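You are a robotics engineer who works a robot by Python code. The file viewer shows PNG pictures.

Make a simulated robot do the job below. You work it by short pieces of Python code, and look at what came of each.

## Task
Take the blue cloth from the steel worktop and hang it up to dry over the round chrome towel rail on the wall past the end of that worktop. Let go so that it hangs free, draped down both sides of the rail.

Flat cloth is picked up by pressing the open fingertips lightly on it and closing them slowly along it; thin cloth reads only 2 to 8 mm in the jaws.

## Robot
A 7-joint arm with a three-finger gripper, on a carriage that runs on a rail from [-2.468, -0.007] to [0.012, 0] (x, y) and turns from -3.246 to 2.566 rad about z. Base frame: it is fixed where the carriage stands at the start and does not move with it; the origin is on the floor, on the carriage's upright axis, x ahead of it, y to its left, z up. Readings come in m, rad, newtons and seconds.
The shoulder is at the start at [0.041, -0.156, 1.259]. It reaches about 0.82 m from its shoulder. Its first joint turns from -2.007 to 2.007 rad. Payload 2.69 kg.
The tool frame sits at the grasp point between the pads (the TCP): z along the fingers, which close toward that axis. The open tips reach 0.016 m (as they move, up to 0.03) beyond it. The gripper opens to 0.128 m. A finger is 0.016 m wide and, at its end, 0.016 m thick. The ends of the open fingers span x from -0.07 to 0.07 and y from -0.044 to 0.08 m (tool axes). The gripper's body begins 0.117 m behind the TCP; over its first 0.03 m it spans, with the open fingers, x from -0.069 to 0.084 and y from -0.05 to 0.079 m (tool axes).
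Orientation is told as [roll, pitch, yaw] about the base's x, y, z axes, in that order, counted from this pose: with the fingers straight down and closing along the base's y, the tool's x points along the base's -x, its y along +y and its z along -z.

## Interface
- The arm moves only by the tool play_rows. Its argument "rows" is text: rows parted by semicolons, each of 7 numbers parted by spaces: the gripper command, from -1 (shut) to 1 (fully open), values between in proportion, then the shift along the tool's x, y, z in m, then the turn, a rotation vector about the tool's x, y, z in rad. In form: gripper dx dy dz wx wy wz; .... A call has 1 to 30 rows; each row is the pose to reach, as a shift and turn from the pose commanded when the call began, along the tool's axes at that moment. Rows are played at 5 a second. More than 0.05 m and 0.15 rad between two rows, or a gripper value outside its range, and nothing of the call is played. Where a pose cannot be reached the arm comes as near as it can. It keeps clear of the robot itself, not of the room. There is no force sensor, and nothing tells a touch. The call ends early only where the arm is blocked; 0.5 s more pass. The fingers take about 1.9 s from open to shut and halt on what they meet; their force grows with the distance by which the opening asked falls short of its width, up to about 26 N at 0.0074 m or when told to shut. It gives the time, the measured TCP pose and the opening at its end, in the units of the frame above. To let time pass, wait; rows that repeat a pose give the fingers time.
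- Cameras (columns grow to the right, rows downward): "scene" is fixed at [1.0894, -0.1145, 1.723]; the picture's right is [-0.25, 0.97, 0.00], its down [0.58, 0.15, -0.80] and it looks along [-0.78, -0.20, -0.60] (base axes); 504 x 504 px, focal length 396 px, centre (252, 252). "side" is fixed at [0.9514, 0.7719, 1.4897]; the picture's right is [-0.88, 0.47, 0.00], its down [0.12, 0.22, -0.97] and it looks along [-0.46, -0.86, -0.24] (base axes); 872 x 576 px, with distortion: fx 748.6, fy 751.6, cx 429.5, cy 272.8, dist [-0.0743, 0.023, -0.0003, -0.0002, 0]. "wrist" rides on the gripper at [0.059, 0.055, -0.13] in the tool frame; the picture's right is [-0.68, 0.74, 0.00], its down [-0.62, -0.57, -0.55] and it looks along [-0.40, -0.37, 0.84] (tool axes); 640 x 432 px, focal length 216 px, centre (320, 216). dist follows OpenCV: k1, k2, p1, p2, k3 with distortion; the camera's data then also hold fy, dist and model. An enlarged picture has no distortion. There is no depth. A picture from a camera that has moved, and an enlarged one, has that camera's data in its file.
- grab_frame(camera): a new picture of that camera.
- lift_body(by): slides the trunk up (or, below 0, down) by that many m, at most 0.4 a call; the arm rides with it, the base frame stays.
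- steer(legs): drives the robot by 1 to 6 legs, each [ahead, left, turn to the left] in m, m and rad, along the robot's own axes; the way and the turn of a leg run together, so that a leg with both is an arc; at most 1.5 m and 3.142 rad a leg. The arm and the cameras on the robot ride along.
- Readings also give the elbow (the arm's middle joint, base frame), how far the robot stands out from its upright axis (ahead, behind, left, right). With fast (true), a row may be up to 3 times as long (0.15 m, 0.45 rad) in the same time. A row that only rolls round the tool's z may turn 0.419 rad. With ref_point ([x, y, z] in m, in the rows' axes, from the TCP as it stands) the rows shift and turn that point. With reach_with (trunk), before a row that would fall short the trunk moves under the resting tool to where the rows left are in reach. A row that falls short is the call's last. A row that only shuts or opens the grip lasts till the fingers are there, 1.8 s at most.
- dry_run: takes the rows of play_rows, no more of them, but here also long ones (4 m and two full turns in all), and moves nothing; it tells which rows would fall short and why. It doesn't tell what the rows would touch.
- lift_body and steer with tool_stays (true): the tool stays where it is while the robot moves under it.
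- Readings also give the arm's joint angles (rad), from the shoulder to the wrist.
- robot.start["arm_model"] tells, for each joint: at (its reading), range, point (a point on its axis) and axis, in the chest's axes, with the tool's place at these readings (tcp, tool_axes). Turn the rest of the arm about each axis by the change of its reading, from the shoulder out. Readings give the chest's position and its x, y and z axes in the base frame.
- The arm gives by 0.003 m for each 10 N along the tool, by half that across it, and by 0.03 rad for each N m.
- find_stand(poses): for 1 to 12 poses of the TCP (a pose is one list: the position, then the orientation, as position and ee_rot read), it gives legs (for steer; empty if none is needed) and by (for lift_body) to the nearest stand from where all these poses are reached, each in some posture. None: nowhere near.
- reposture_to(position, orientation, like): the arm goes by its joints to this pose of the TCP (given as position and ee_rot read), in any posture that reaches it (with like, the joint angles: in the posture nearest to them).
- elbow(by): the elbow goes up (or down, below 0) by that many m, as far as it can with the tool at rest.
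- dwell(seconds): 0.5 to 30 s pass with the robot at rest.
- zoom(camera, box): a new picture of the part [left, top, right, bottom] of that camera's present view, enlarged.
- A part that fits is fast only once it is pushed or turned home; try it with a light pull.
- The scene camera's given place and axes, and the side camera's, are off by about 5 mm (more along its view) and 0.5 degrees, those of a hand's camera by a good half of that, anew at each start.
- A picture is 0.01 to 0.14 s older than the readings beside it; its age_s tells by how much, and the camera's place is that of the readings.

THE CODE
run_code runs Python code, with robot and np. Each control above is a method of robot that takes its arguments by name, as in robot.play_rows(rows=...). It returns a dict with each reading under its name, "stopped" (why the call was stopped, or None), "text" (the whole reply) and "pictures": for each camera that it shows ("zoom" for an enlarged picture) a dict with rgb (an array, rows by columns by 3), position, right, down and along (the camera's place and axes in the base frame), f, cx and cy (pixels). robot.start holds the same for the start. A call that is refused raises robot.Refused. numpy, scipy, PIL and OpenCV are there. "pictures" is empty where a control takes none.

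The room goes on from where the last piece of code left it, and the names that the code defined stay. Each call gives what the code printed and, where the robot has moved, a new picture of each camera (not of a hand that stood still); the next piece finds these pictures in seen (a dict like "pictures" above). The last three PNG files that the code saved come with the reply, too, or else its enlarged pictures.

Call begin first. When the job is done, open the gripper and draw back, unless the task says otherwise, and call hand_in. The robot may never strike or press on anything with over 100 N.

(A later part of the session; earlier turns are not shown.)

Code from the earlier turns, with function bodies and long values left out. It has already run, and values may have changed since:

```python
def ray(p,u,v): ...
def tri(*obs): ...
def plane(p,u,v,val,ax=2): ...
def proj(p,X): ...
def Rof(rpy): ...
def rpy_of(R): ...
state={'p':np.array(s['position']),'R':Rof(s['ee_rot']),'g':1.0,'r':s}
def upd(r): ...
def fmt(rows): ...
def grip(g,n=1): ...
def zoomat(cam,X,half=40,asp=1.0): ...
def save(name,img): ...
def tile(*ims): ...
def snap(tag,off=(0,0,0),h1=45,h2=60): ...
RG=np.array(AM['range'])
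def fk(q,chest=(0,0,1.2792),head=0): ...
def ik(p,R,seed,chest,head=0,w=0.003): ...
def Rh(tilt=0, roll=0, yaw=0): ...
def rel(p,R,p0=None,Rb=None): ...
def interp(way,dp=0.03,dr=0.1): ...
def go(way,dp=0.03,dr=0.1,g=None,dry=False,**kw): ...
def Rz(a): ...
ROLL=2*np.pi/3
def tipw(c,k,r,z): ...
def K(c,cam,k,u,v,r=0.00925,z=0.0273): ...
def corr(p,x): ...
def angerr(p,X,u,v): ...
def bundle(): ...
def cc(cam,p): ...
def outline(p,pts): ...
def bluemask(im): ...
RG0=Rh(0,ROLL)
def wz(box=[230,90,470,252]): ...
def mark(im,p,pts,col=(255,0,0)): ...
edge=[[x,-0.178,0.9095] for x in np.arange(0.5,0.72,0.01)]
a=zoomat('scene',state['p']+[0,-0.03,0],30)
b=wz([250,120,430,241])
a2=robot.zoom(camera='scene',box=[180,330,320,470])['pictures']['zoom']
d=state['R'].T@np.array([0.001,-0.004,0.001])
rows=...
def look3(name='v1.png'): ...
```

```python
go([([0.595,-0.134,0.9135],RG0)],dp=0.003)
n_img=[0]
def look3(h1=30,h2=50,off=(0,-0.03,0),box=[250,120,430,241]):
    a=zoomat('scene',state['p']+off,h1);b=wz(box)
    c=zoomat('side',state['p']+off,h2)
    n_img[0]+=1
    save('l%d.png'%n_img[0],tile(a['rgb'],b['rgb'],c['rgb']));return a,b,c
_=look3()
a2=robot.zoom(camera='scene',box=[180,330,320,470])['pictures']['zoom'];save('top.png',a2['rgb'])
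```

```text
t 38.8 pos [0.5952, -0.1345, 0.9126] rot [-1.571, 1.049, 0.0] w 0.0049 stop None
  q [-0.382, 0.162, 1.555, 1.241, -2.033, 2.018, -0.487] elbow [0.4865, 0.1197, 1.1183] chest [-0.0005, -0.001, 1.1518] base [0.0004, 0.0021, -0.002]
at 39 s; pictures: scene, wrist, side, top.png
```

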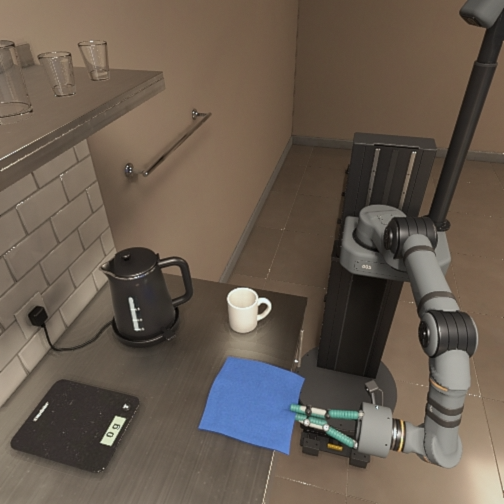

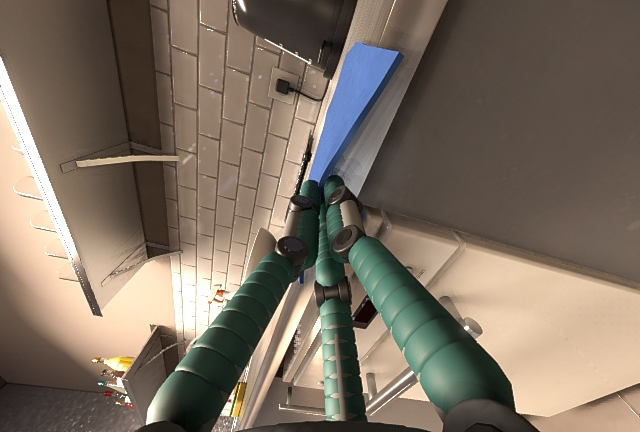

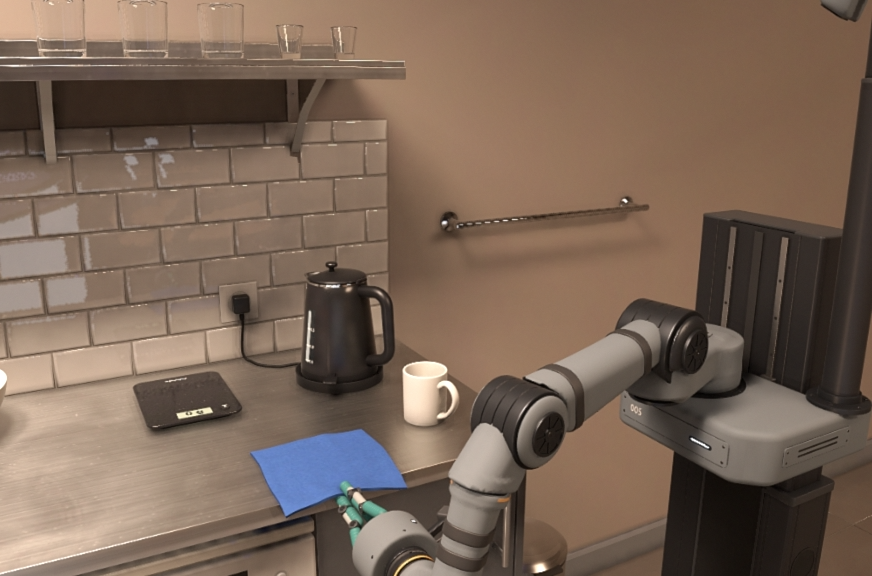

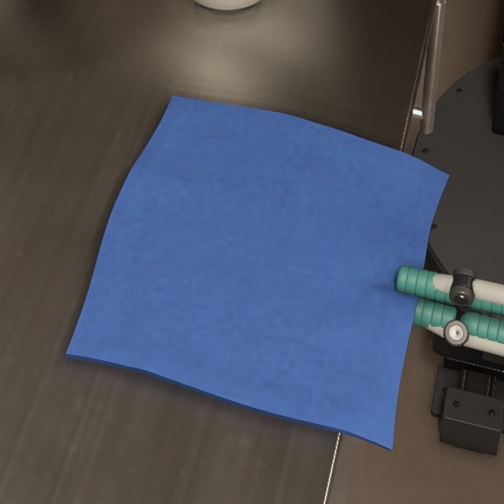

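```python
grip(-0.45,1)
go([([0.595,-0.1345,0.906],RG0)],dp=0.004)
a=zoomat('scene',state['p']+[0,-0.03,0],30);b=wz([250,120,430,241]);save('m0.png',tile(a['rgb'],b['rgb']))
```

```text
t 39.6 pos [0.5952, -0.1344, 0.9126] rot [-1.571, 1.049, 0.0] w 0.0351 stop None
  q [-0.382, 0.162, 1.555, 1.241, -2.033, 2.018, -0.487] elbow [0.4865, 0.1197, 1.1183] chest [-0.0006, -0.001, 1.1518] base [0.0004, 0.0021, -0.002]
t 40.3 pos [0.5951, -0.1346, 0.9069] rot [-1.572, 1.048, -0.005] w 0.0351 stop None
  q [-0.379, 0.157, 1.58, 1.211, -2.033, 2.021, -0.492] elbow [0.4865, 0.1217, 1.1143] chest [-0.0005, -0.001, 1.1518] base [0.0004, 0.0021, -0.002]
at 40 s; pictures: scene, wrist, side, m0.png
```

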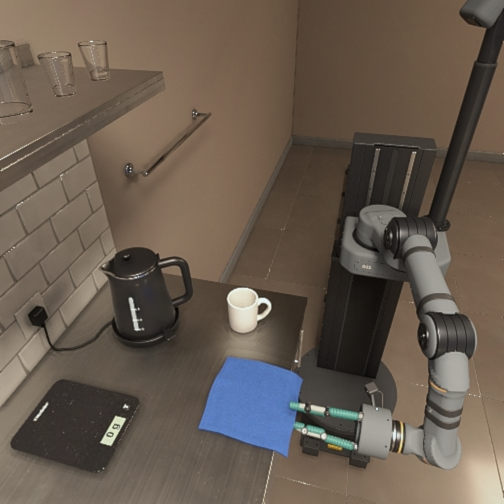

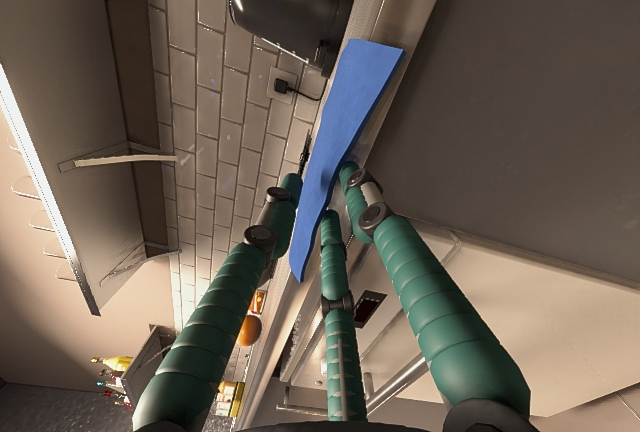

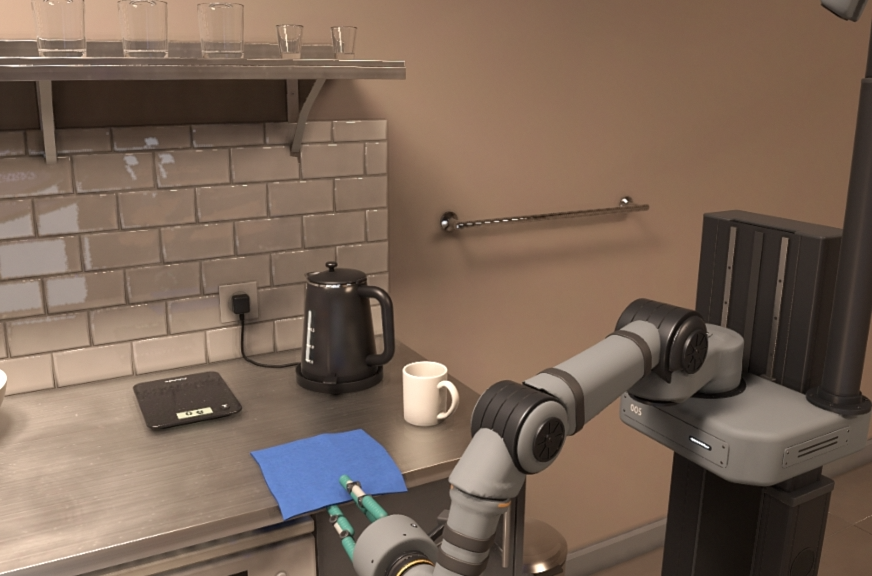

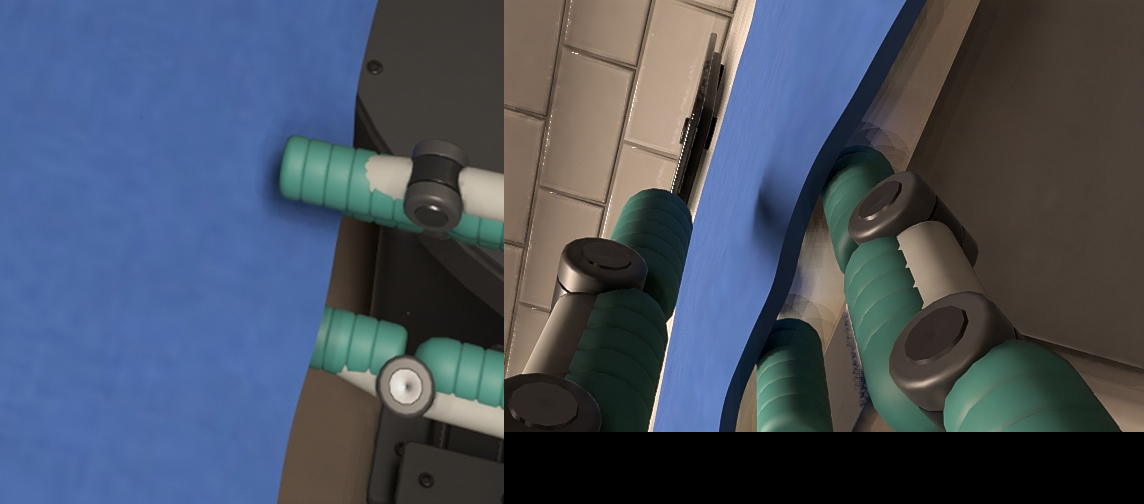

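```python
go([([0.595,-0.1345,0.9025],RG0),([0.595,-0.1445,0.9025],RG0),([0.595,-0.1445,0.9105],RG0)],dp=0.003)
a=zoomat('scene',state['p']+[0,-0.03,0],30);b=wz([250,120,430,241]);save('m1.png',tile(a['rgb'],b['rgb']))
d=state['R'].T@np.array([0.0,-0.001,0.002])
rows=[[g]+list(d*f)+[0,0,0] for g,f in zip([-0.6,-0.75,-0.88,-1,-1],[0.3,0.6,0.9,1,1])]
upd(robot.play_rows(rows=fmt(rows)));state['g']=-1
a=zoomat('scene',state['p']+[0,-0.03,0],30);b=wz([250,120,430,241])
a2=robot.zoom(camera='scene',box=[180,330,320,470])['pictures']['zoom']
save('m2.png',tile(a['rgb'],b['rgb'],a2['rgb']))
```

```text
t 42.4 pos [0.5954, -0.1444, 0.9091] rot [-1.568, 1.046, 0.002] w 0.0351 stop None
  q [-0.367, 0.164, 1.562, 1.25, -2.042, 2.004, -0.466] elbow [0.4887, 0.1135, 1.1185] chest [-0.0007, -0.001, 1.1518] base [0.0004, 0.0021, -0.002]
t 53.7 pos [0.5953, -0.1447, 0.9111] rot [-1.568, 1.046, 0.0] w 0.006 stop None
  q [-0.365, 0.166, 1.555, 1.255, -2.044, 2.004, -0.464] elbow [0.4876, 0.1121, 1.1199] chest [-0.0006, -0.001, 1.1518] base [0.0004, 0.0021, -0.002]
at 54 s; pictures: scene, wrist, side, m1.png, m2.png
```

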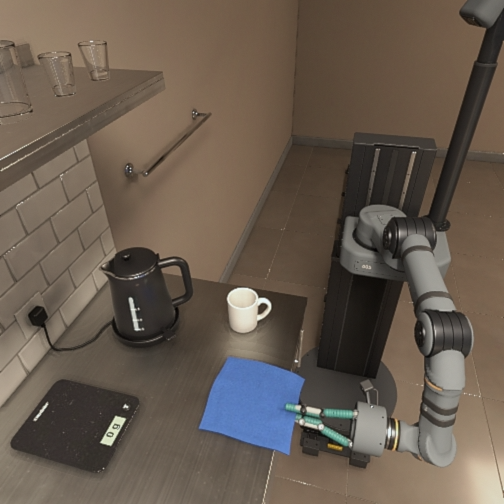

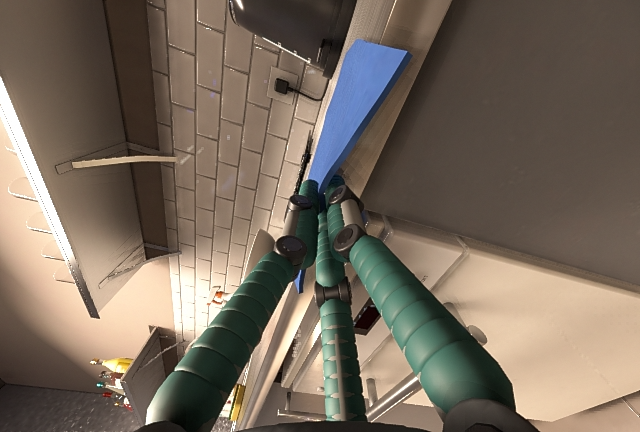

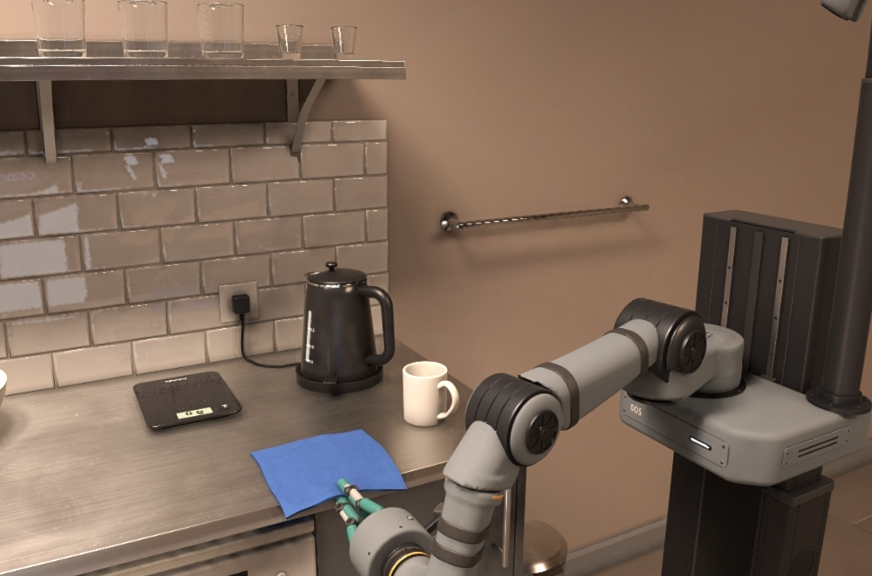

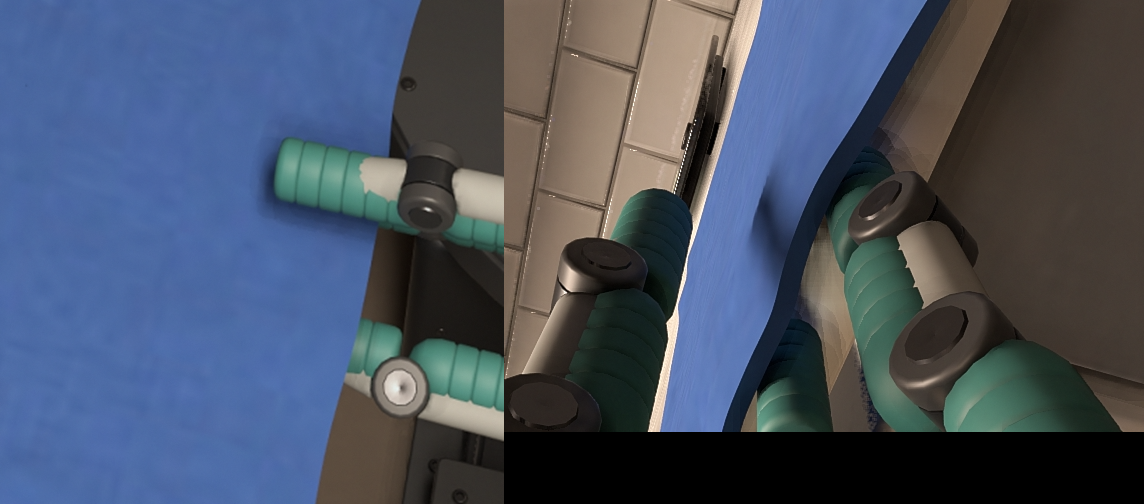

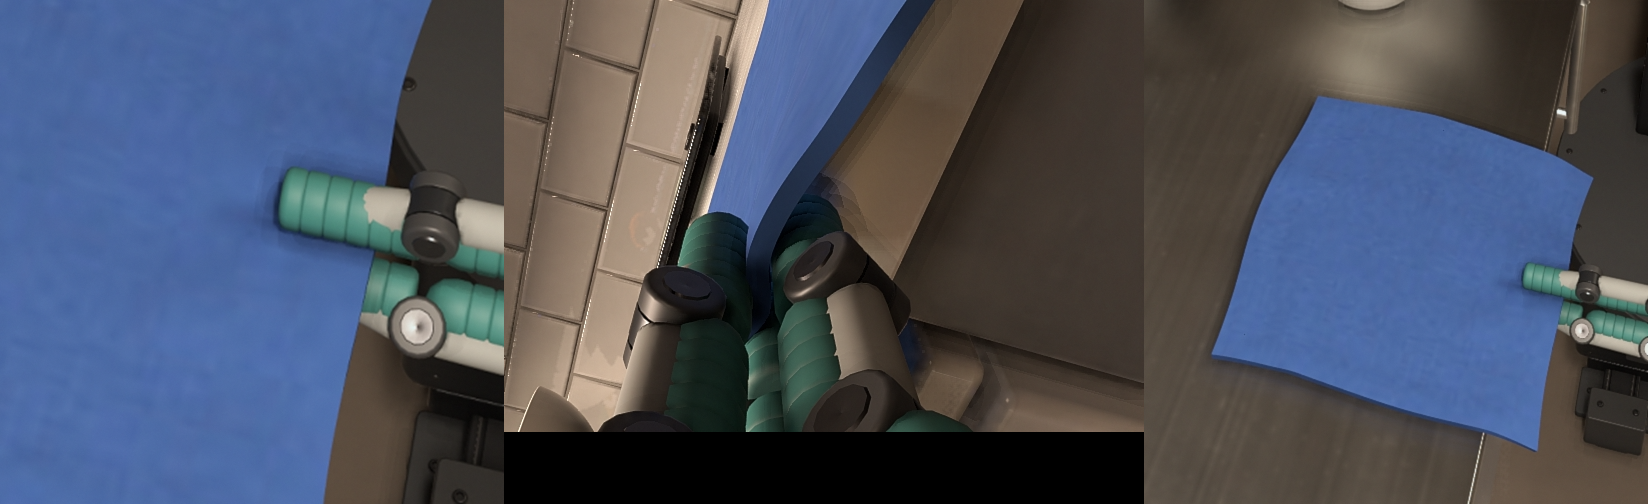

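```python
way=[([0.595,-0.145,0.96],RG0),([0.595,-0.18,1.05],RG0),([0.595,-0.22,1.14],RG0)]
go(way,dry=True)
go(way,dp=0.012)
a=zoomat('scene',state['p']+[0,-0.03,-0.07],80);c=zoomat('side',state['p']+[0,-0.03,-0.07],110)
save('n1.png',tile(a['rgb'],c['rgb']))
```

```text
every row is in reach
t 58.8 pos [0.5938, -0.2206, 1.1388] rot [-1.565, 1.047, 0.004] w 0.006 stop None
  q [-0.339, 0.319, 0.813, 1.77, -2.175, 1.923, -0.658] elbow [0.4401, 0.0572, 1.3211] chest [0.0004, 0.0003, 1.1471] base [0.0004, 0.0021, -0.002]
at 59 s; pictures: scene, wrist, side, n1.png
```

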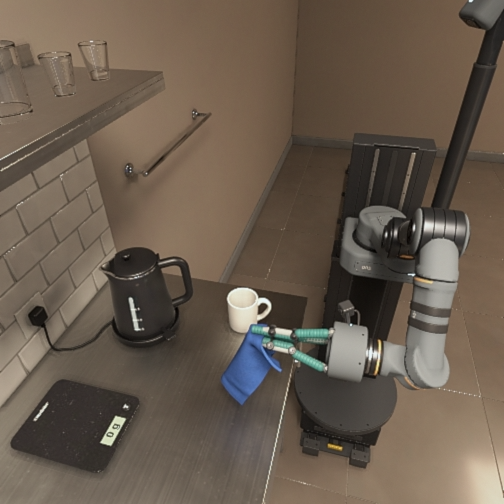

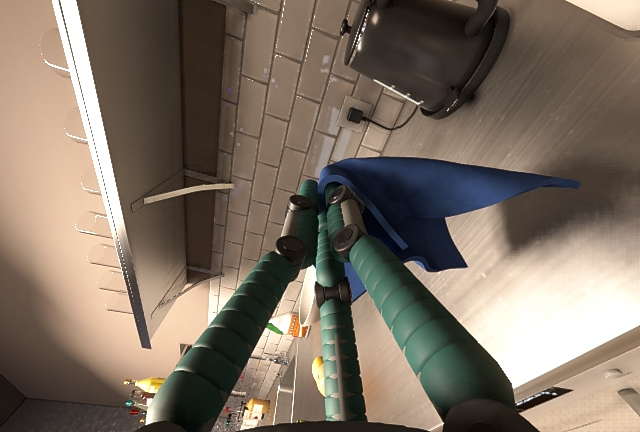

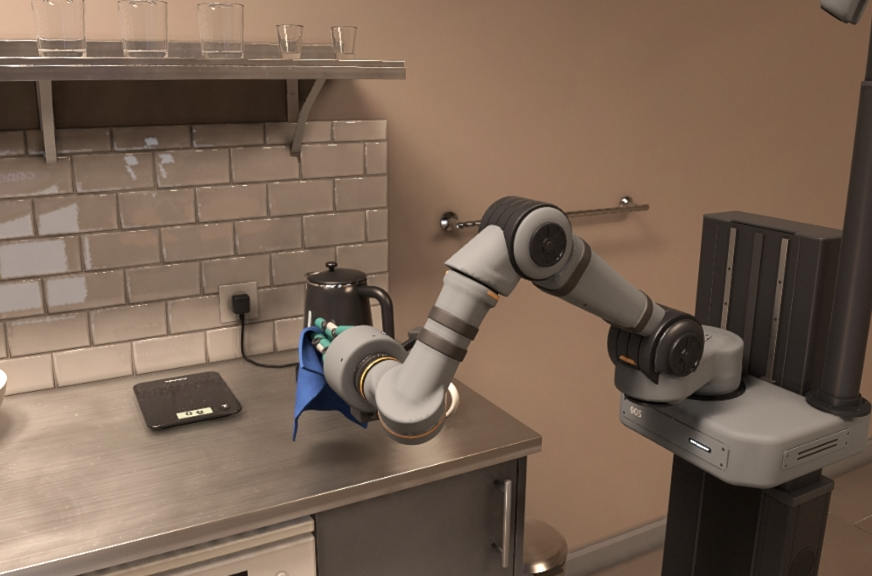

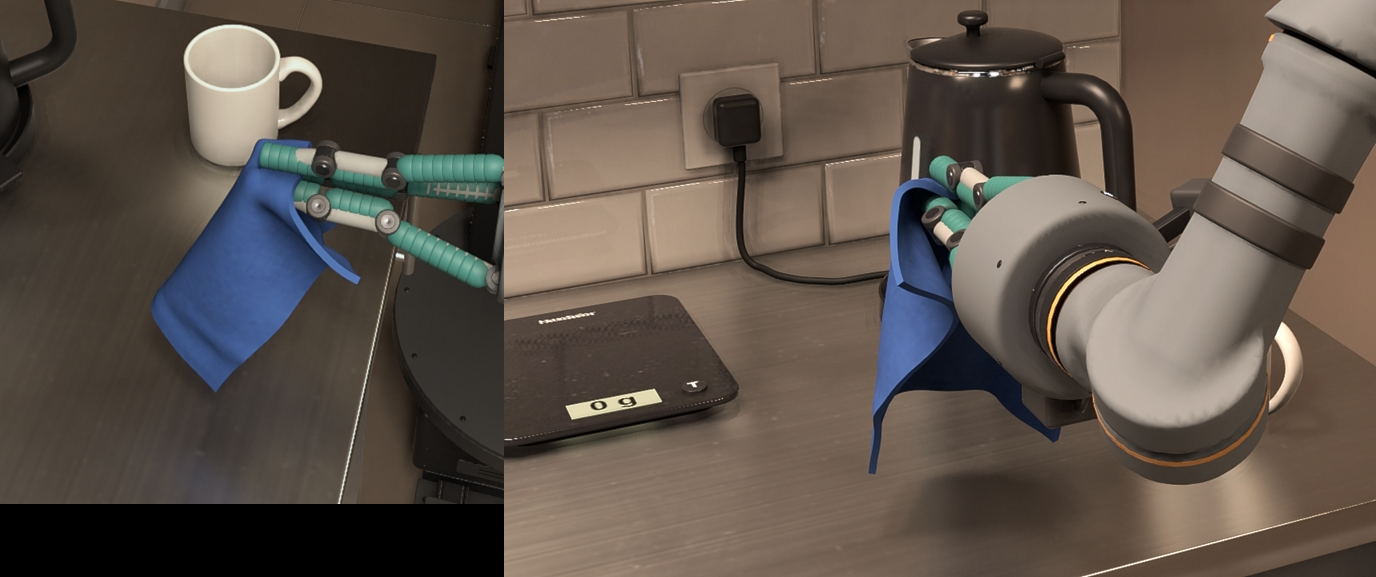

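```python
ac,ccs,wc=cc('scene',a),cc('side',c),cc('wrist',seen['wrist'])
p=state['p']
for n,o in {'bot+x':[(ac,216,390),(ccs,369,472)],'bot-x':[(ccs,553,440),(wc,579,185)],'top+x':[(ac,358,282),(ccs,396,287)],'nose?':[(ac,152,310),(wc,430,270)],'bot+x w':[(ac,216,390),(ccs,369,472),(wc,467,267)]}.items():
    X,e=tri(*o);print(n,X-p,e)
b=robot.zoom(camera='wrist',box=[290,110,600,320])['pictures']['zoom']
```

```text
bot+x [ 0.043 -0.05  -0.18 ] [0.0004, 0.0004]
bot-x [-0.065 -0.017 -0.17 ] [0.0013, 0.0013]
top+x [ 0.049  0.043 -0.027] [0.0016, 0.0016]
nose? [ 0.051 -0.067 -0.127] [0.0321, 0.0321]
bot+x w [ 0.046 -0.046 -0.178] [0.0039, 0.0018, 0.0043]
at 62 s; pictures: 091_zoom.png
```

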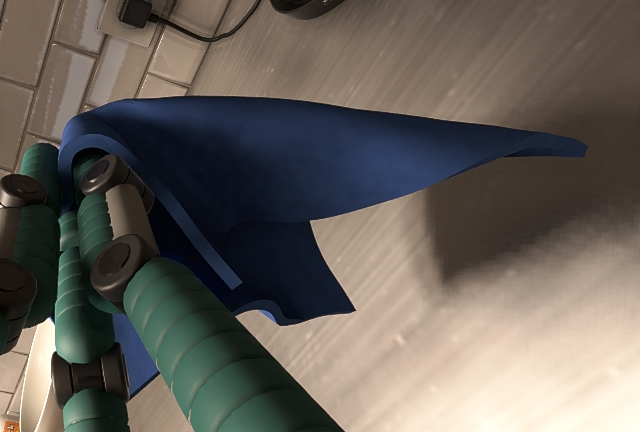

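```python
print('nose',[plane(ac,152,310,p[2]+dz)-p for dz in (-0.13,-0.15,-0.17)])
upd(robot.lift_body(by=0.15))
way=[(state['p']+[0,0,-0.08],Rh(0.6,ROLL))]
go(way,dry=True)
go(way,dp=0.012,dr=0.05)
a=zoomat('scene',state['p']+[0,-0.0,-0.07],80);c=zoomat('side',state['p']+[0,-0.0,-0.07],110)
save('n2.png',tile(a['rgb'],c['rgb']))
```

```text
nose [array([ 0.027, -0.098, -0.13 ]), array([ 0.014, -0.104, -0.15 ]), array([ 0.001, -0.109, -0.17 ])]
t 65.0 pos [0.5938, -0.221, 1.2894] rot [-1.567, 1.047, 0.003] w 0.006 stop None
  q [-0.344, 0.326, 0.817, 1.77, -2.176, 1.923, -0.653] elbow [0.4408, 0.055, 1.4694] chest [0.0002, 0.0001, 1.2971] base [0.0004, 0.0021, -0.002]
every row is in reach
t 68.0 pos [0.5942, -0.2204, 1.2093] rot [-0.629, 0.799, 0.776] w 0.006 stop None
  q [-0.251, 0.326, 0.623, 1.747, -1.534, 1.307, -0.737] elbow [0.4074, 0.026, 1.5104] chest [-0.0, 0.0002, 1.2972] base [0.0004, 0.0021, -0.002]
at 68 s; pictures: scene, wrist, side, n2.png
```

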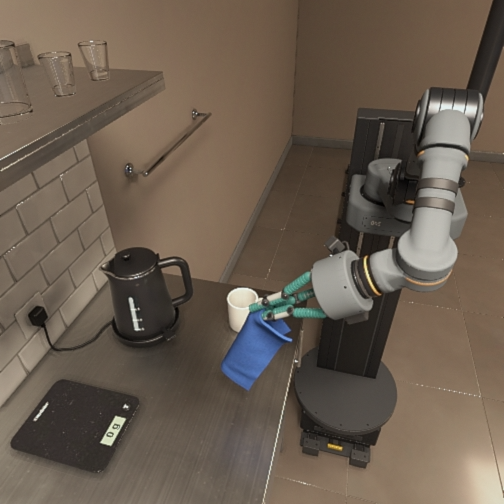

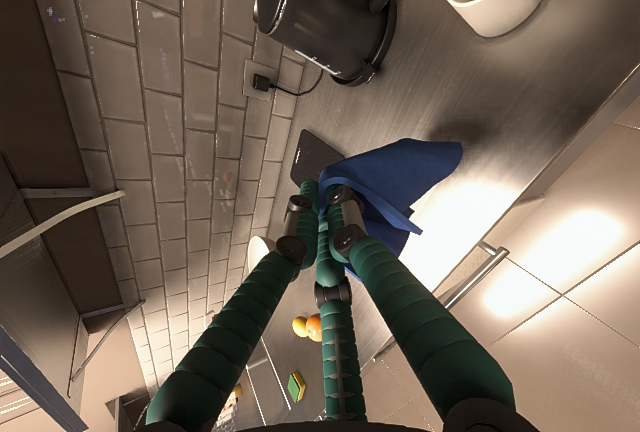

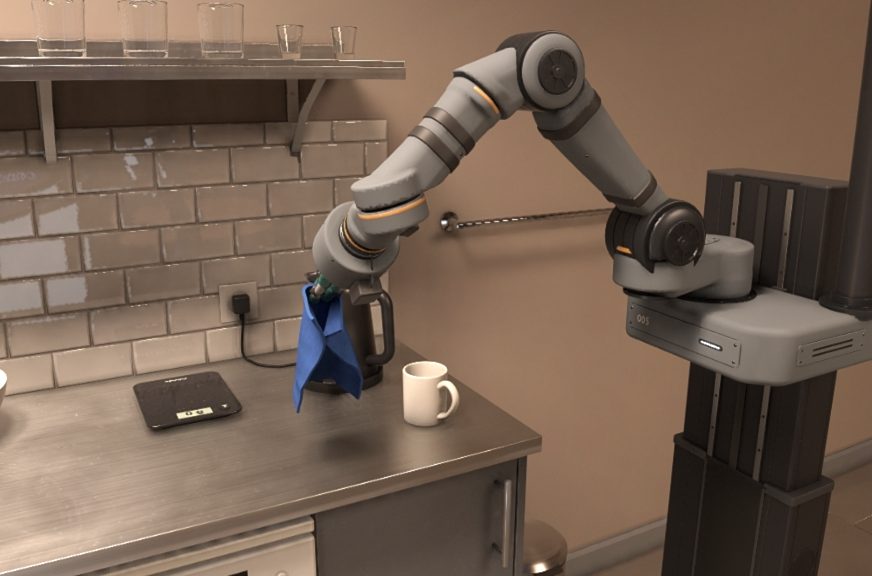

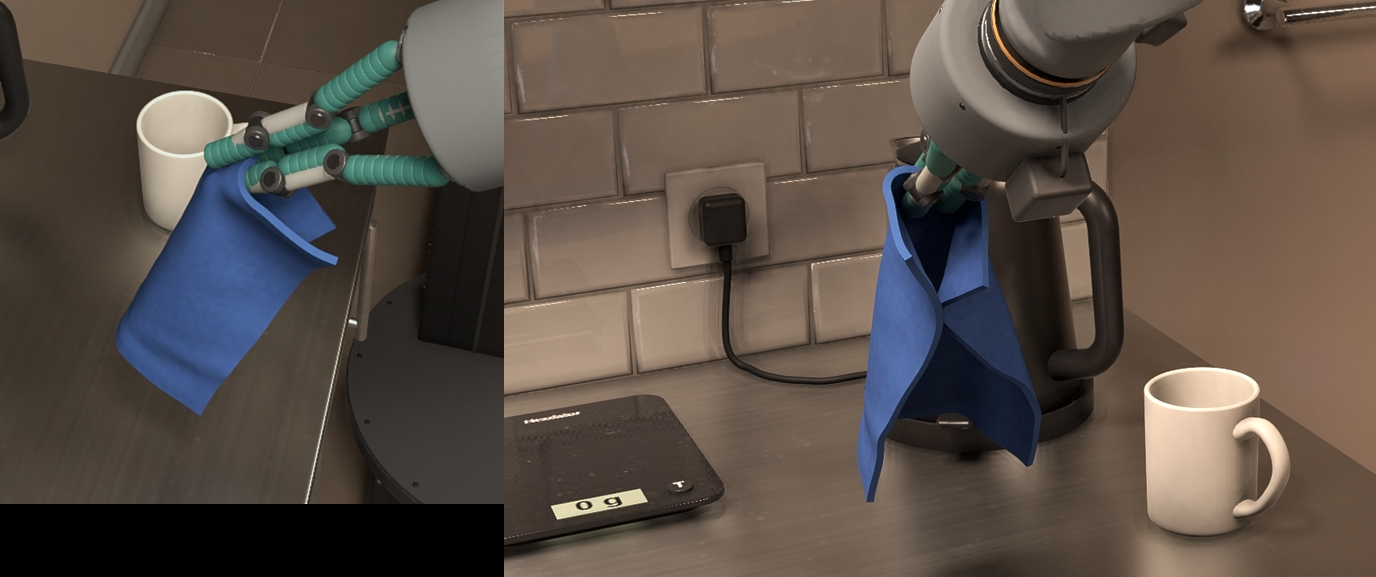

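```python
way=[(state['p']+[0,0,0.0],Rh(-0.4,ROLL))]
go(way,dry=True)
go(way,dp=0.012,dr=0.05)
a=zoomat('scene',state['p']+[0,-0.0,-0.07],80);c=zoomat('side',state['p']+[0,-0.0,-0.07],110)
save('n3.png',tile(a['rgb'],c['rgb']))
```

```text
every row is in reach
t 73.4 pos [0.594, -0.2203, 1.2094] rot [-2.273, 0.918, -0.589] w 0.006 stop None
  q [-0.243, 0.243, 1.384, 1.506, -2.716, 2.566, -0.78] elbow [0.5003, 0.0351, 1.3183] chest [-0.0, 0.0001, 1.2972] base [0.0004, 0.0021, -0.002]
at 74 s; pictures: scene, wrist, side, n3.png
```

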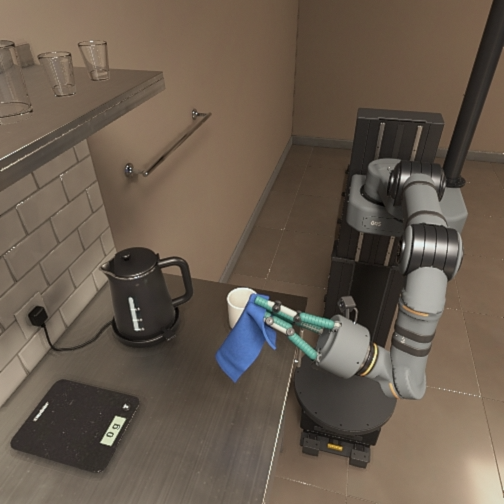

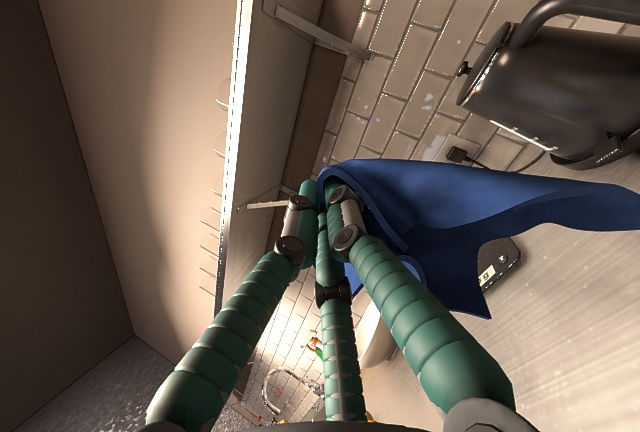

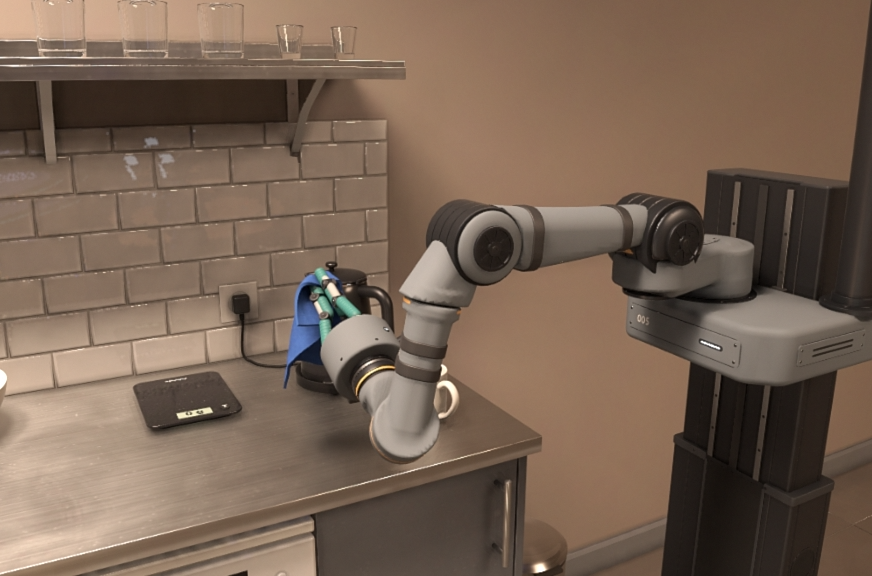

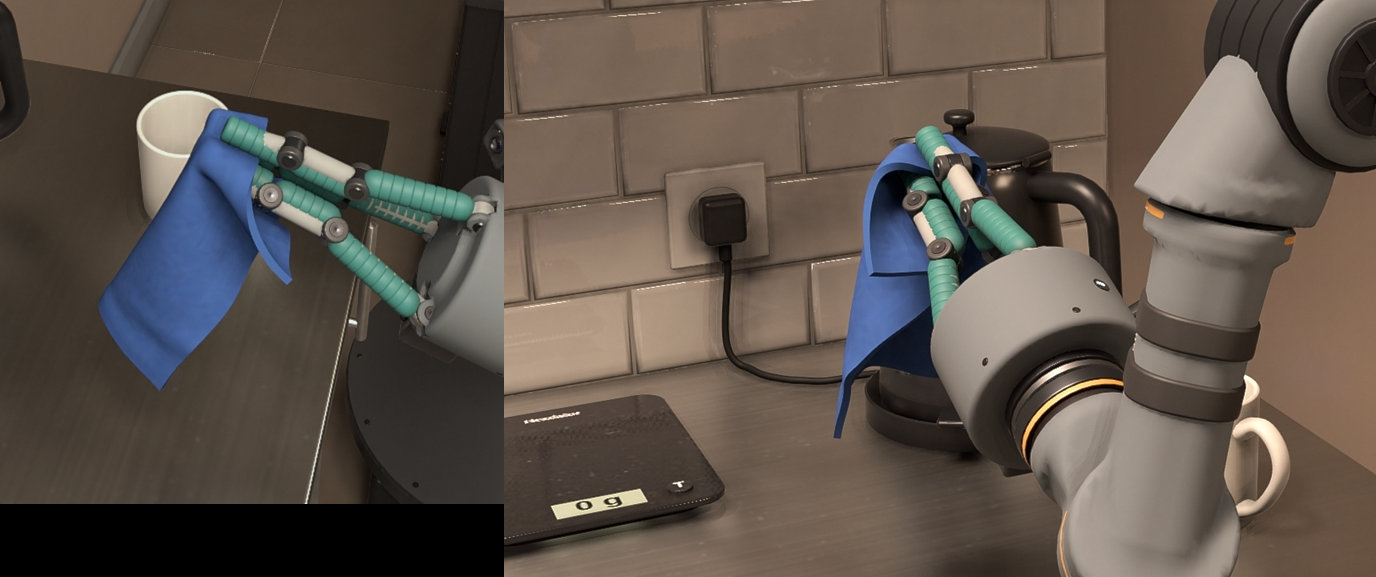

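```python
way=[([0.56,-0.24,1.33],Rh(-0.1,ROLL))]
go(way,dry=True)
go(way,dp=0.015,dr=0.05)
q=np.array(state['r']['joint angles'])
for pp,t in [([0.5,-0.33,1.36],-0.1),([0.43,-0.45,1.38],-0.1),([0.36,-0.56,1.38],-0.1),([0.35,-0.66,1.38],-0.1),([0.35,-0.75,1.38],-0.1),([0.35,-0.75,1.25],-0.2),([0.35,-0.68,1.22],-0.2),([0.35,-0.64,1.16],-0.3),([0.35,-0.66,1.10],-0.5)]:
    q,e=ik(np.array(pp),Rh(t,ROLL),q,(0,0,1.297));print(pp,t,q,round(e,4),fk(q,(0,0,1.297))[2][3])
```

```text
every row is in reach
t 75.7 pos [0.5591, -0.2403, 1.3312] rot [-1.758, 1.039, -0.163] w 0.006 stop None
  q [-0.276, 0.288, 0.698, 1.967, -2.299, 2.025, -0.632] elbow [0.4186, 0.0378, 1.4948] chest [0.0, 0.0011, 1.2985] base [0.0004, 0.0021, -0.002]
[0.5, -0.33, 1.36] -0.1 [-0.135  0.384  0.501  2.233 -2.451  1.903 -0.483] 0.0 [ 0.379 -0.021  1.532]
[0.43, -0.45, 1.38] -0.1 [ 0.128  0.486  0.372  2.359 -2.706  1.722 -0.339] 0.0 [ 0.328 -0.099  1.552]
[0.36, -0.56, 1.38] -0.1 [ 0.713  0.065  0.356  2.393 -2.842  1.671 -0.262] 0.0002 [ 0.273 -0.196  1.554]
[0.35, -0.66, 1.38] -0.1 [ 0.987 -0.098  0.505  2.08  -2.842  1.473 -0.262] 0.0001 [ 0.254 -0.263  1.531]
[0.35, -0.75, 1.38] -0.1 [ 1.059 -0.055  0.69   1.688 -2.808  1.22  -0.258] 0.0 [ 0.25  -0.314  1.496]
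[0.35, -0.75, 1.25] -0.2 [ 1.662 -0.853  1.204  1.339 -2.842  1.59  -0.36 ] 0.0002 [ 0.24  -0.359  1.367]
[0.35, -0.68, 1.22] -0.2 [ 1.744 -1.075  1.211  1.531 -2.842  1.836 -0.366] 0.0 [ 0.253 -0.329  1.365]
[0.35, -0.64, 1.16] -0.3 [ 1.935 -1.366  1.517  1.197 -2.842  1.984 -0.486] 0.0052 [ 0.247 -0.302  1.277]
[0.35, -0.66, 1.1] -0.5 [ 1.806 -1.155  2.193  0.055 -2.842  1.714 -0.68 ] 0.0165 [ 0.193 -0.282  1.101]
at 76 s; pictures: scene, wrist, side
```

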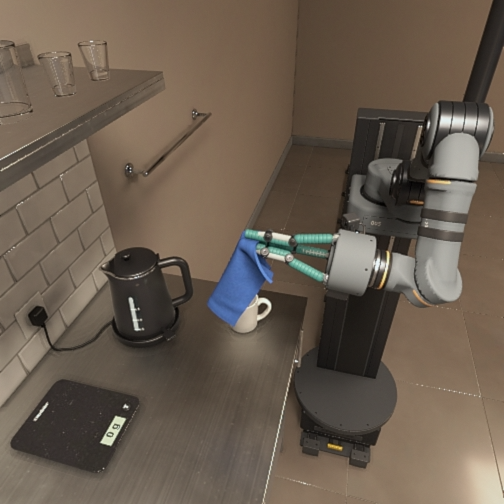

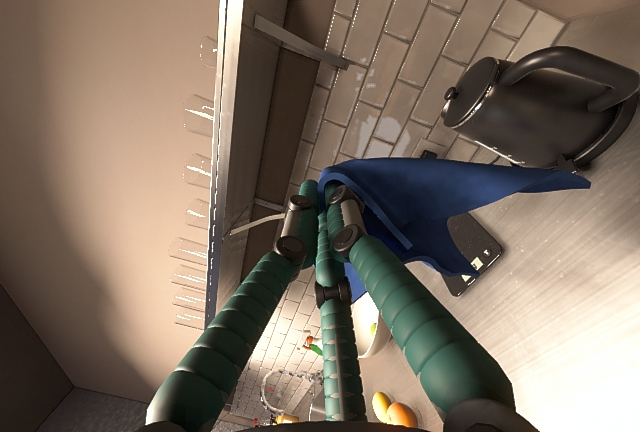

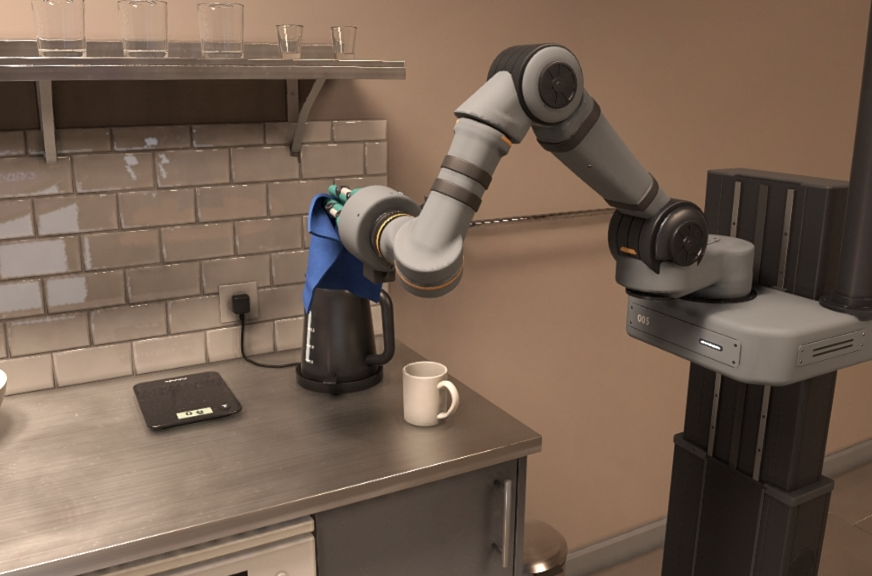

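```python
def trial(rx,cz,show=False):
    q=np.array(state['r']['joint angles']);worst=9;we=0
    for pp,t in [([rx,-0.4,1.38],-0.1),([rx,-0.56,1.38],-0.1),([rx,-0.66,1.38],-0.1),([rx,-0.755,1.38],-0.1),([rx,-0.755,1.25],-0.1),([rx,-0.68,1.22],-0.1),([rx,-0.64,1.16],-0.2),([rx,-0.66,1.11],-0.4),([rx,-0.58,1.10],-0.4)]:
        q,e=ik(np.array(pp),Rh(t,ROLL),q,(0,0,cz));m=np.minimum(q-RG[:,0],RG[:,1]-q).min();worst=min(worst,m);we=max(we,e)
        if show: print(pp,t,q,round(e,4))
    return round(worst,2),round(we,4)
for cz in (1.05,1.12,1.2):
    print(cz,[(rx,trial(rx,cz)) for rx in (0.35,0.42,0.48,0.54)])
trial(0.45,1.1,True)
```

```text
1.05 [(0.35, (np.float64(0.02), np.float64(0.0003))), (0.42, (np.float64(0.02), np.float64(0.0074))), (0.48, (np.float64(0.02), np.float64(0.0339))), (0.54, (np.float64(0.02), np.float64(0.0632)))]
1.12 [(0.35, (np.float64(0.02), np.float64(0.0196))), (0.42, (np.float64(0.02), np.float64(0.0004))), (0.48, (np.float64(0.02), np.float64(0.0054))), (0.54, (np.float64(0.08), np.float64(0.0365)))]
1.2 [(0.35, (np.float64(0.02), np.float64(0.0222))), (0.42, (np.float64(0.02), np.float64(0.0003))), (0.48, (np.float64(0.02), np.float64(0.0003))), (0.54, (np.float64(0.02), np.float64(0.0134)))]
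[0.45, -0.4, 1.38] -0.1 [ 0.043  0.413 -0.028  1.903 -2.213  1.385 -1.063] 0.0001
[0.45, -0.56, 1.38] -0.1 [ 0.363  0.385  0.22   1.588 -2.185  1.033 -0.926] 0.0
[0.45, -0.66, 1.38] -0.1 [ 0.546  0.319  0.459  1.219 -2.067  0.855 -0.996] 0.0001
[0.45, -0.755, 1.38] -0.1 [ 0.843  0.057  0.861  0.463 -1.626  0.785 -1.521] 0.0007
[0.45, -0.755, 1.25] -0.1 [ 0.155  0.937  1.266  0.155 -1.64   0.554 -1.321] 0.0002
[0.45, -0.68, 1.22] -0.1 [-0.337  1.417  1.369  0.055 -1.652  0.567 -1.317] 0.0001
[0.45, -0.64, 1.16] -0.2 [-0.59   1.64   1.538  0.055 -2.157  0.653 -0.844] 0.0001
[0.45, -0.66, 1.11] -0.4 [-0.325  1.406  1.737  0.055 -2.722  0.915 -0.426] 0.0001
[0.45, -0.58, 1.1] -0.4 [-0.755  1.755  1.757  0.055 -2.682  0.993 -0.514] 0.0001
at 76 s; pictures: none, as the robot has not moved
```

```python
r=upd(robot.steer(legs=[[-0.63,0,0]]));print(r['text'])
```

```text
t 82.3 pos [-0.0795, -0.2439, 1.331] rot [-1.762, 1.04, -0.173] w 0.006 stop None
  q [-0.276, 0.288, 0.702, 1.963, -2.3, 2.03, -0.632] elbow [-0.2149, 0.0379, 1.493] chest [-0.6387, -0.0012, 1.298] base [-0.6358, -0.0036, -0.007]
time_s: 82.3
position: [-0.0795, -0.2439, 1.331]
ee_rot: [-1.762, 1.04, -0.173]
grip_width: 0.006
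joint angles: [-0.276, 0.288, 0.702, 1.963, -2.3, 2.03, -0.632]
elbow: [-0.2149, 0.0379, 1.493]
trunk travel left (down, up): [-0.915, 0.075]
robot x, y, heading: [-0.6358, -0.0036, -0.007]
stands out: [0.861, 2.04, 0.226, 0.269]
chest position: [-0.6387, -0.0012, 1.298]
chest axes: [[1.0, -0.003, 0.0004], [0.003, 1.0, 0.0], [-0.0004, 0.0, 1.0]]
at 82 s; pictures: scene, wrist, side
```

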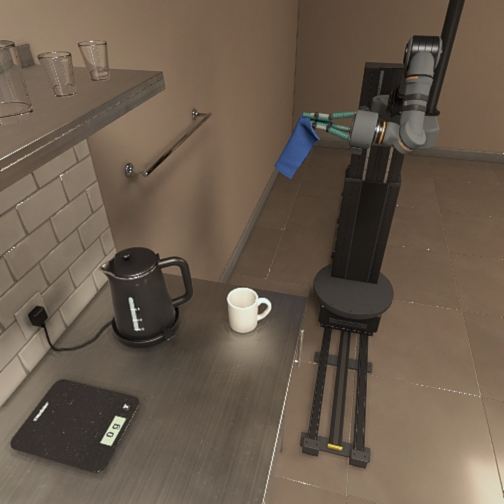

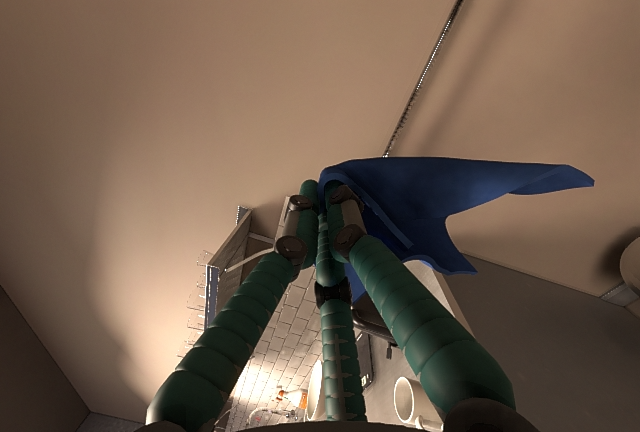

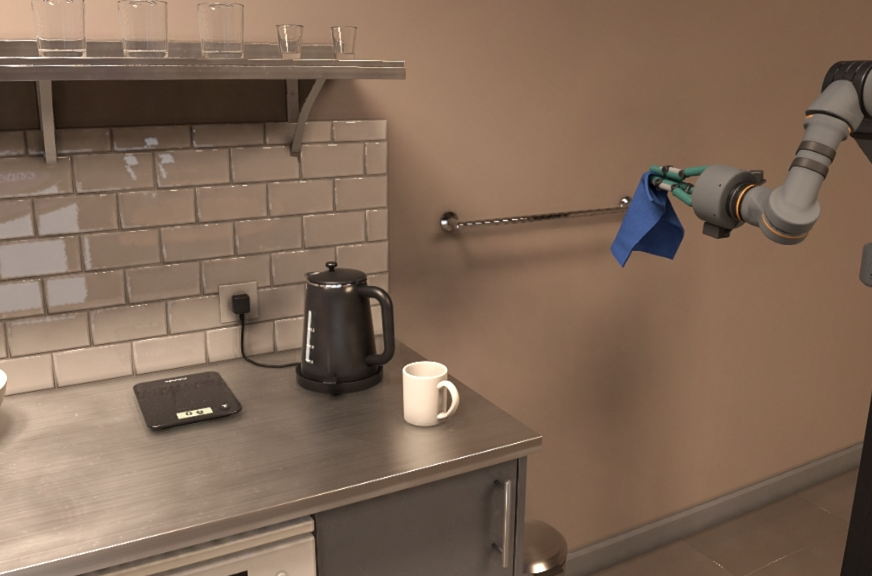

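```python
upd(robot.lift_body(by=-0.13))
X0=-0.21
full=[([-0.15,-0.40,1.33],Rh(-0.1,ROLL)),([X0,-0.60,1.385],Rh(-0.1,ROLL)),([X0,-0.755,1.385],Rh(-0.1,ROLL)),([X0,-0.755,1.25],Rh(-0.1,ROLL)),([X0,-0.68,1.22],Rh(-0.1,ROLL)),([X0,-0.64,1.16],Rh(-0.2,ROLL)),([X0,-0.66,1.11],Rh(-0.3,ROLL)),([X0,-0.58,1.10],Rh(-0.3,ROLL))]
go(full,dry=True)
go(full[:2],dp=0.02,dr=0.05)
def look2(name,X=None,h1=50,h2=80):
    X=state['p']+[0,-0.03,-0.08] if X is None else np.array(X)
    a=zoomat('scene',X,h1);c=zoomat('side',X,h2)
    save(name,tile(a['rgb'],c['rgb']));return cc('scene',a),cc('side',c)
a,c=look2('o1.png',[X0,-0.68,1.28],55,80)
```

```text
t 86.9 pos [-0.0795, -0.244, 1.201] rot [-1.762, 1.04, -0.173] w 0.006 stop None
  q [-0.265, 0.274, 0.7, 1.965, -2.299, 2.033, -0.634] elbow [-0.214, 0.0364, 1.366] chest [-0.6377, -0.0018, 1.1683] base [-0.636, -0.0036, -0.007]
every row is in reach
t 91.9 pos [-0.211, -0.5992, 1.3855] rot [-1.776, 1.036, -0.174] w 0.006 stop None
  q [0.435, 0.403, 0.291, 1.758, -2.438, 1.068, -0.606] elbow [-0.3582, -0.1557, 1.4345] chest [-0.6378, -0.0017, 1.1683] base [-0.636, -0.0036, -0.007]
at 92 s; pictures: scene, wrist, side, o1.png
```

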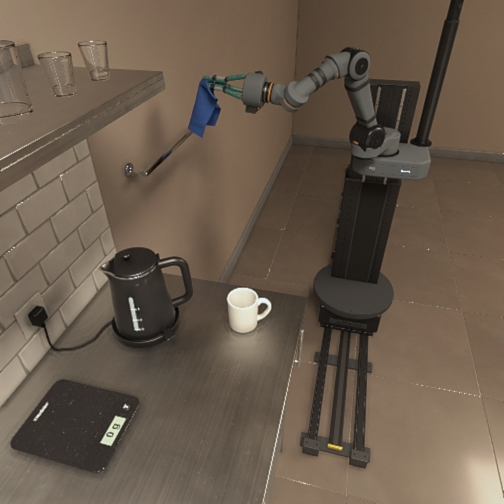

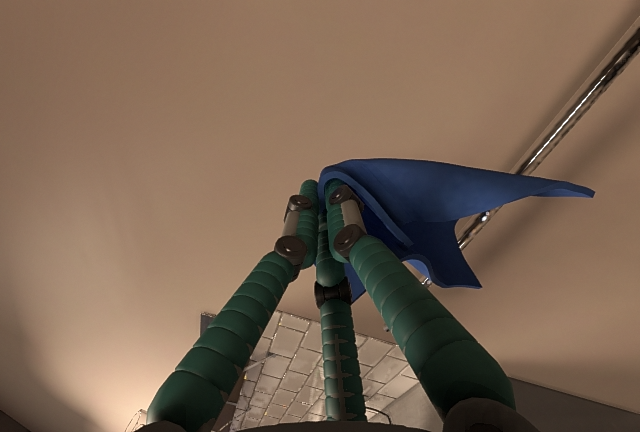

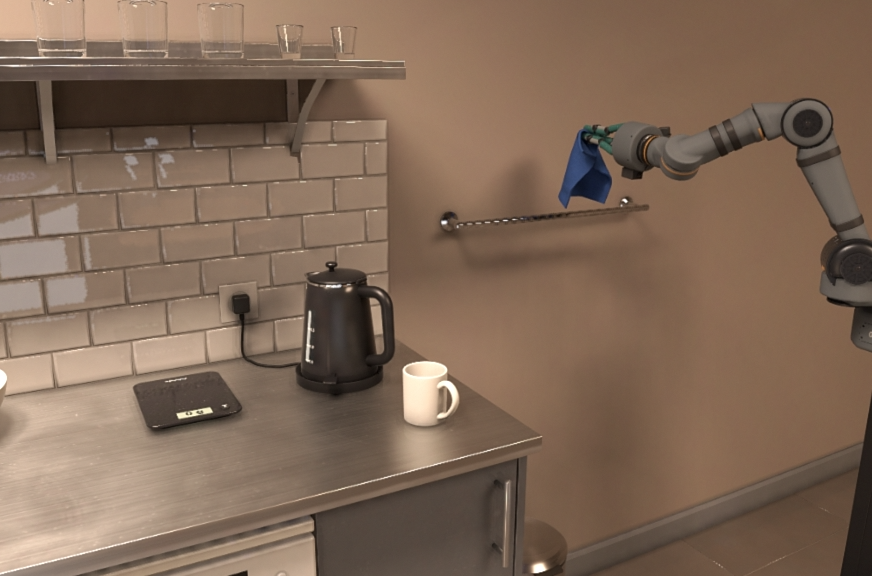

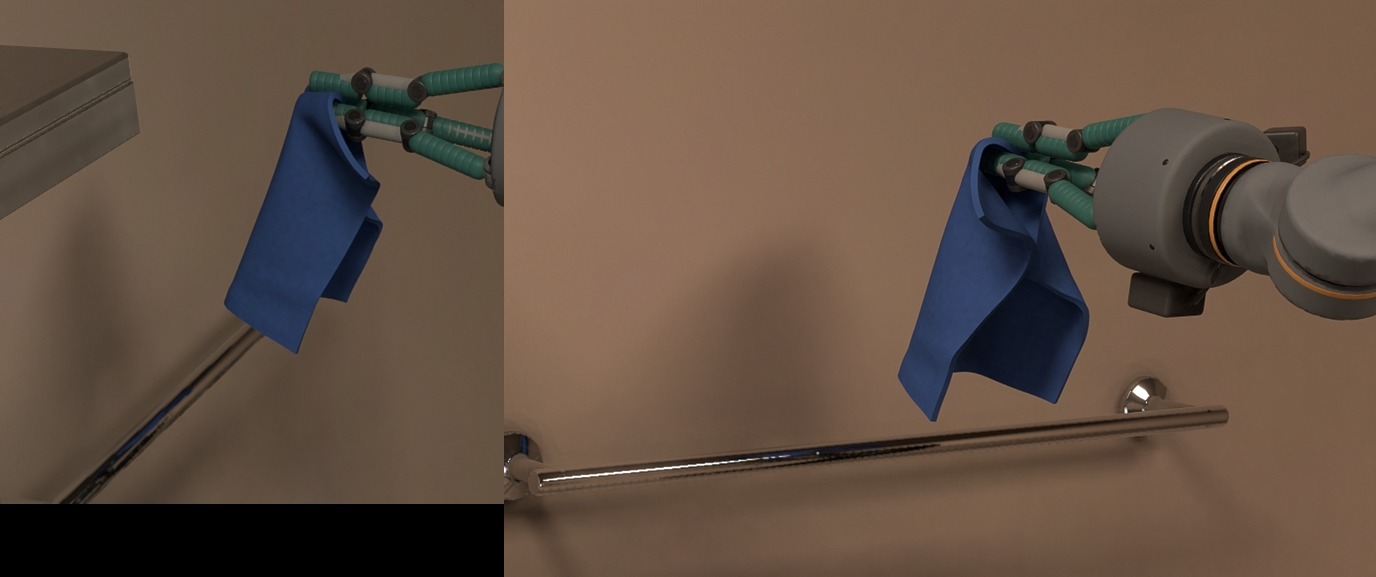

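```python
p=state['p'];wc=cc('wrist',seen['wrist'])
for n,o in {'bot+x':[(a,297,353),(c,934-504,420)],'bot-x':[(a,346,302),(c,1056-504,402)],'toptip':[(a,311,80),(c,998-504,131)],'nose':[(a,225,304),(c,899-504,376)]}.items():
    X,e=tri(*o);print(n,X,X-p,e)
cur=dict(p=state['p'],R=state['R']);print('top tip model',tipw(cur,3,0.011,0.0275))
print('rail in wrist',[proj(wc,[x,-0.732,1.173]) for x in (-0.42,-0.35,-0.28,-0.1)], 'observed', plane(wc,640,38,1.173),plane(wc,525,168,1.173),plane(wc,462,243,1.173))
go([([X0,-0.71,1.385],Rh(-0.1,ROLL))],dp=0.012)
a,c=look2('o2.png',[X0,-0.73,1.28],50,75)
```

```text
bot+x [-0.182 -0.643  1.208] [ 0.029 -0.044 -0.177] [0.0004, 0.0004]
bot-x [-0.284 -0.639  1.214] [-0.073 -0.04  -0.172] [0.0004, 0.0004]
toptip [-0.209 -0.625  1.401] [ 0.002 -0.026  0.015] [0.0, 0.0]
nose [-0.204 -0.711  1.23 ] [ 0.007 -0.111 -0.155] [0.0024, 0.0024]
top tip model [-0.211 -0.625  1.399]
rail in wrist [(np.float64(680.7), np.float64(-9.0)), (np.float64(594.6), np.float64(89.8)), (np.float64(534.5), np.float64(158.7)), (np.float64(440.0), np.float64(267.1))] observed [-0.39  -0.732  1.173] [-0.268 -0.734  1.173] [-0.152 -0.731  1.173]
t 98.5 pos [-0.209, -0.7101, 1.3833] rot [-1.756, 1.042, -0.163] w 0.006 stop None
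  q [0.614, 0.333, 0.565, 1.3, -2.304, 0.848, -0.693] elbow [-0.3446, -0.2395, 1.3922] chest [-0.6376, -0.0015, 1.1683] base [-0.636, -0.0036, -0.007]
at 99 s; pictures: scene, wrist, side, o2.png
```

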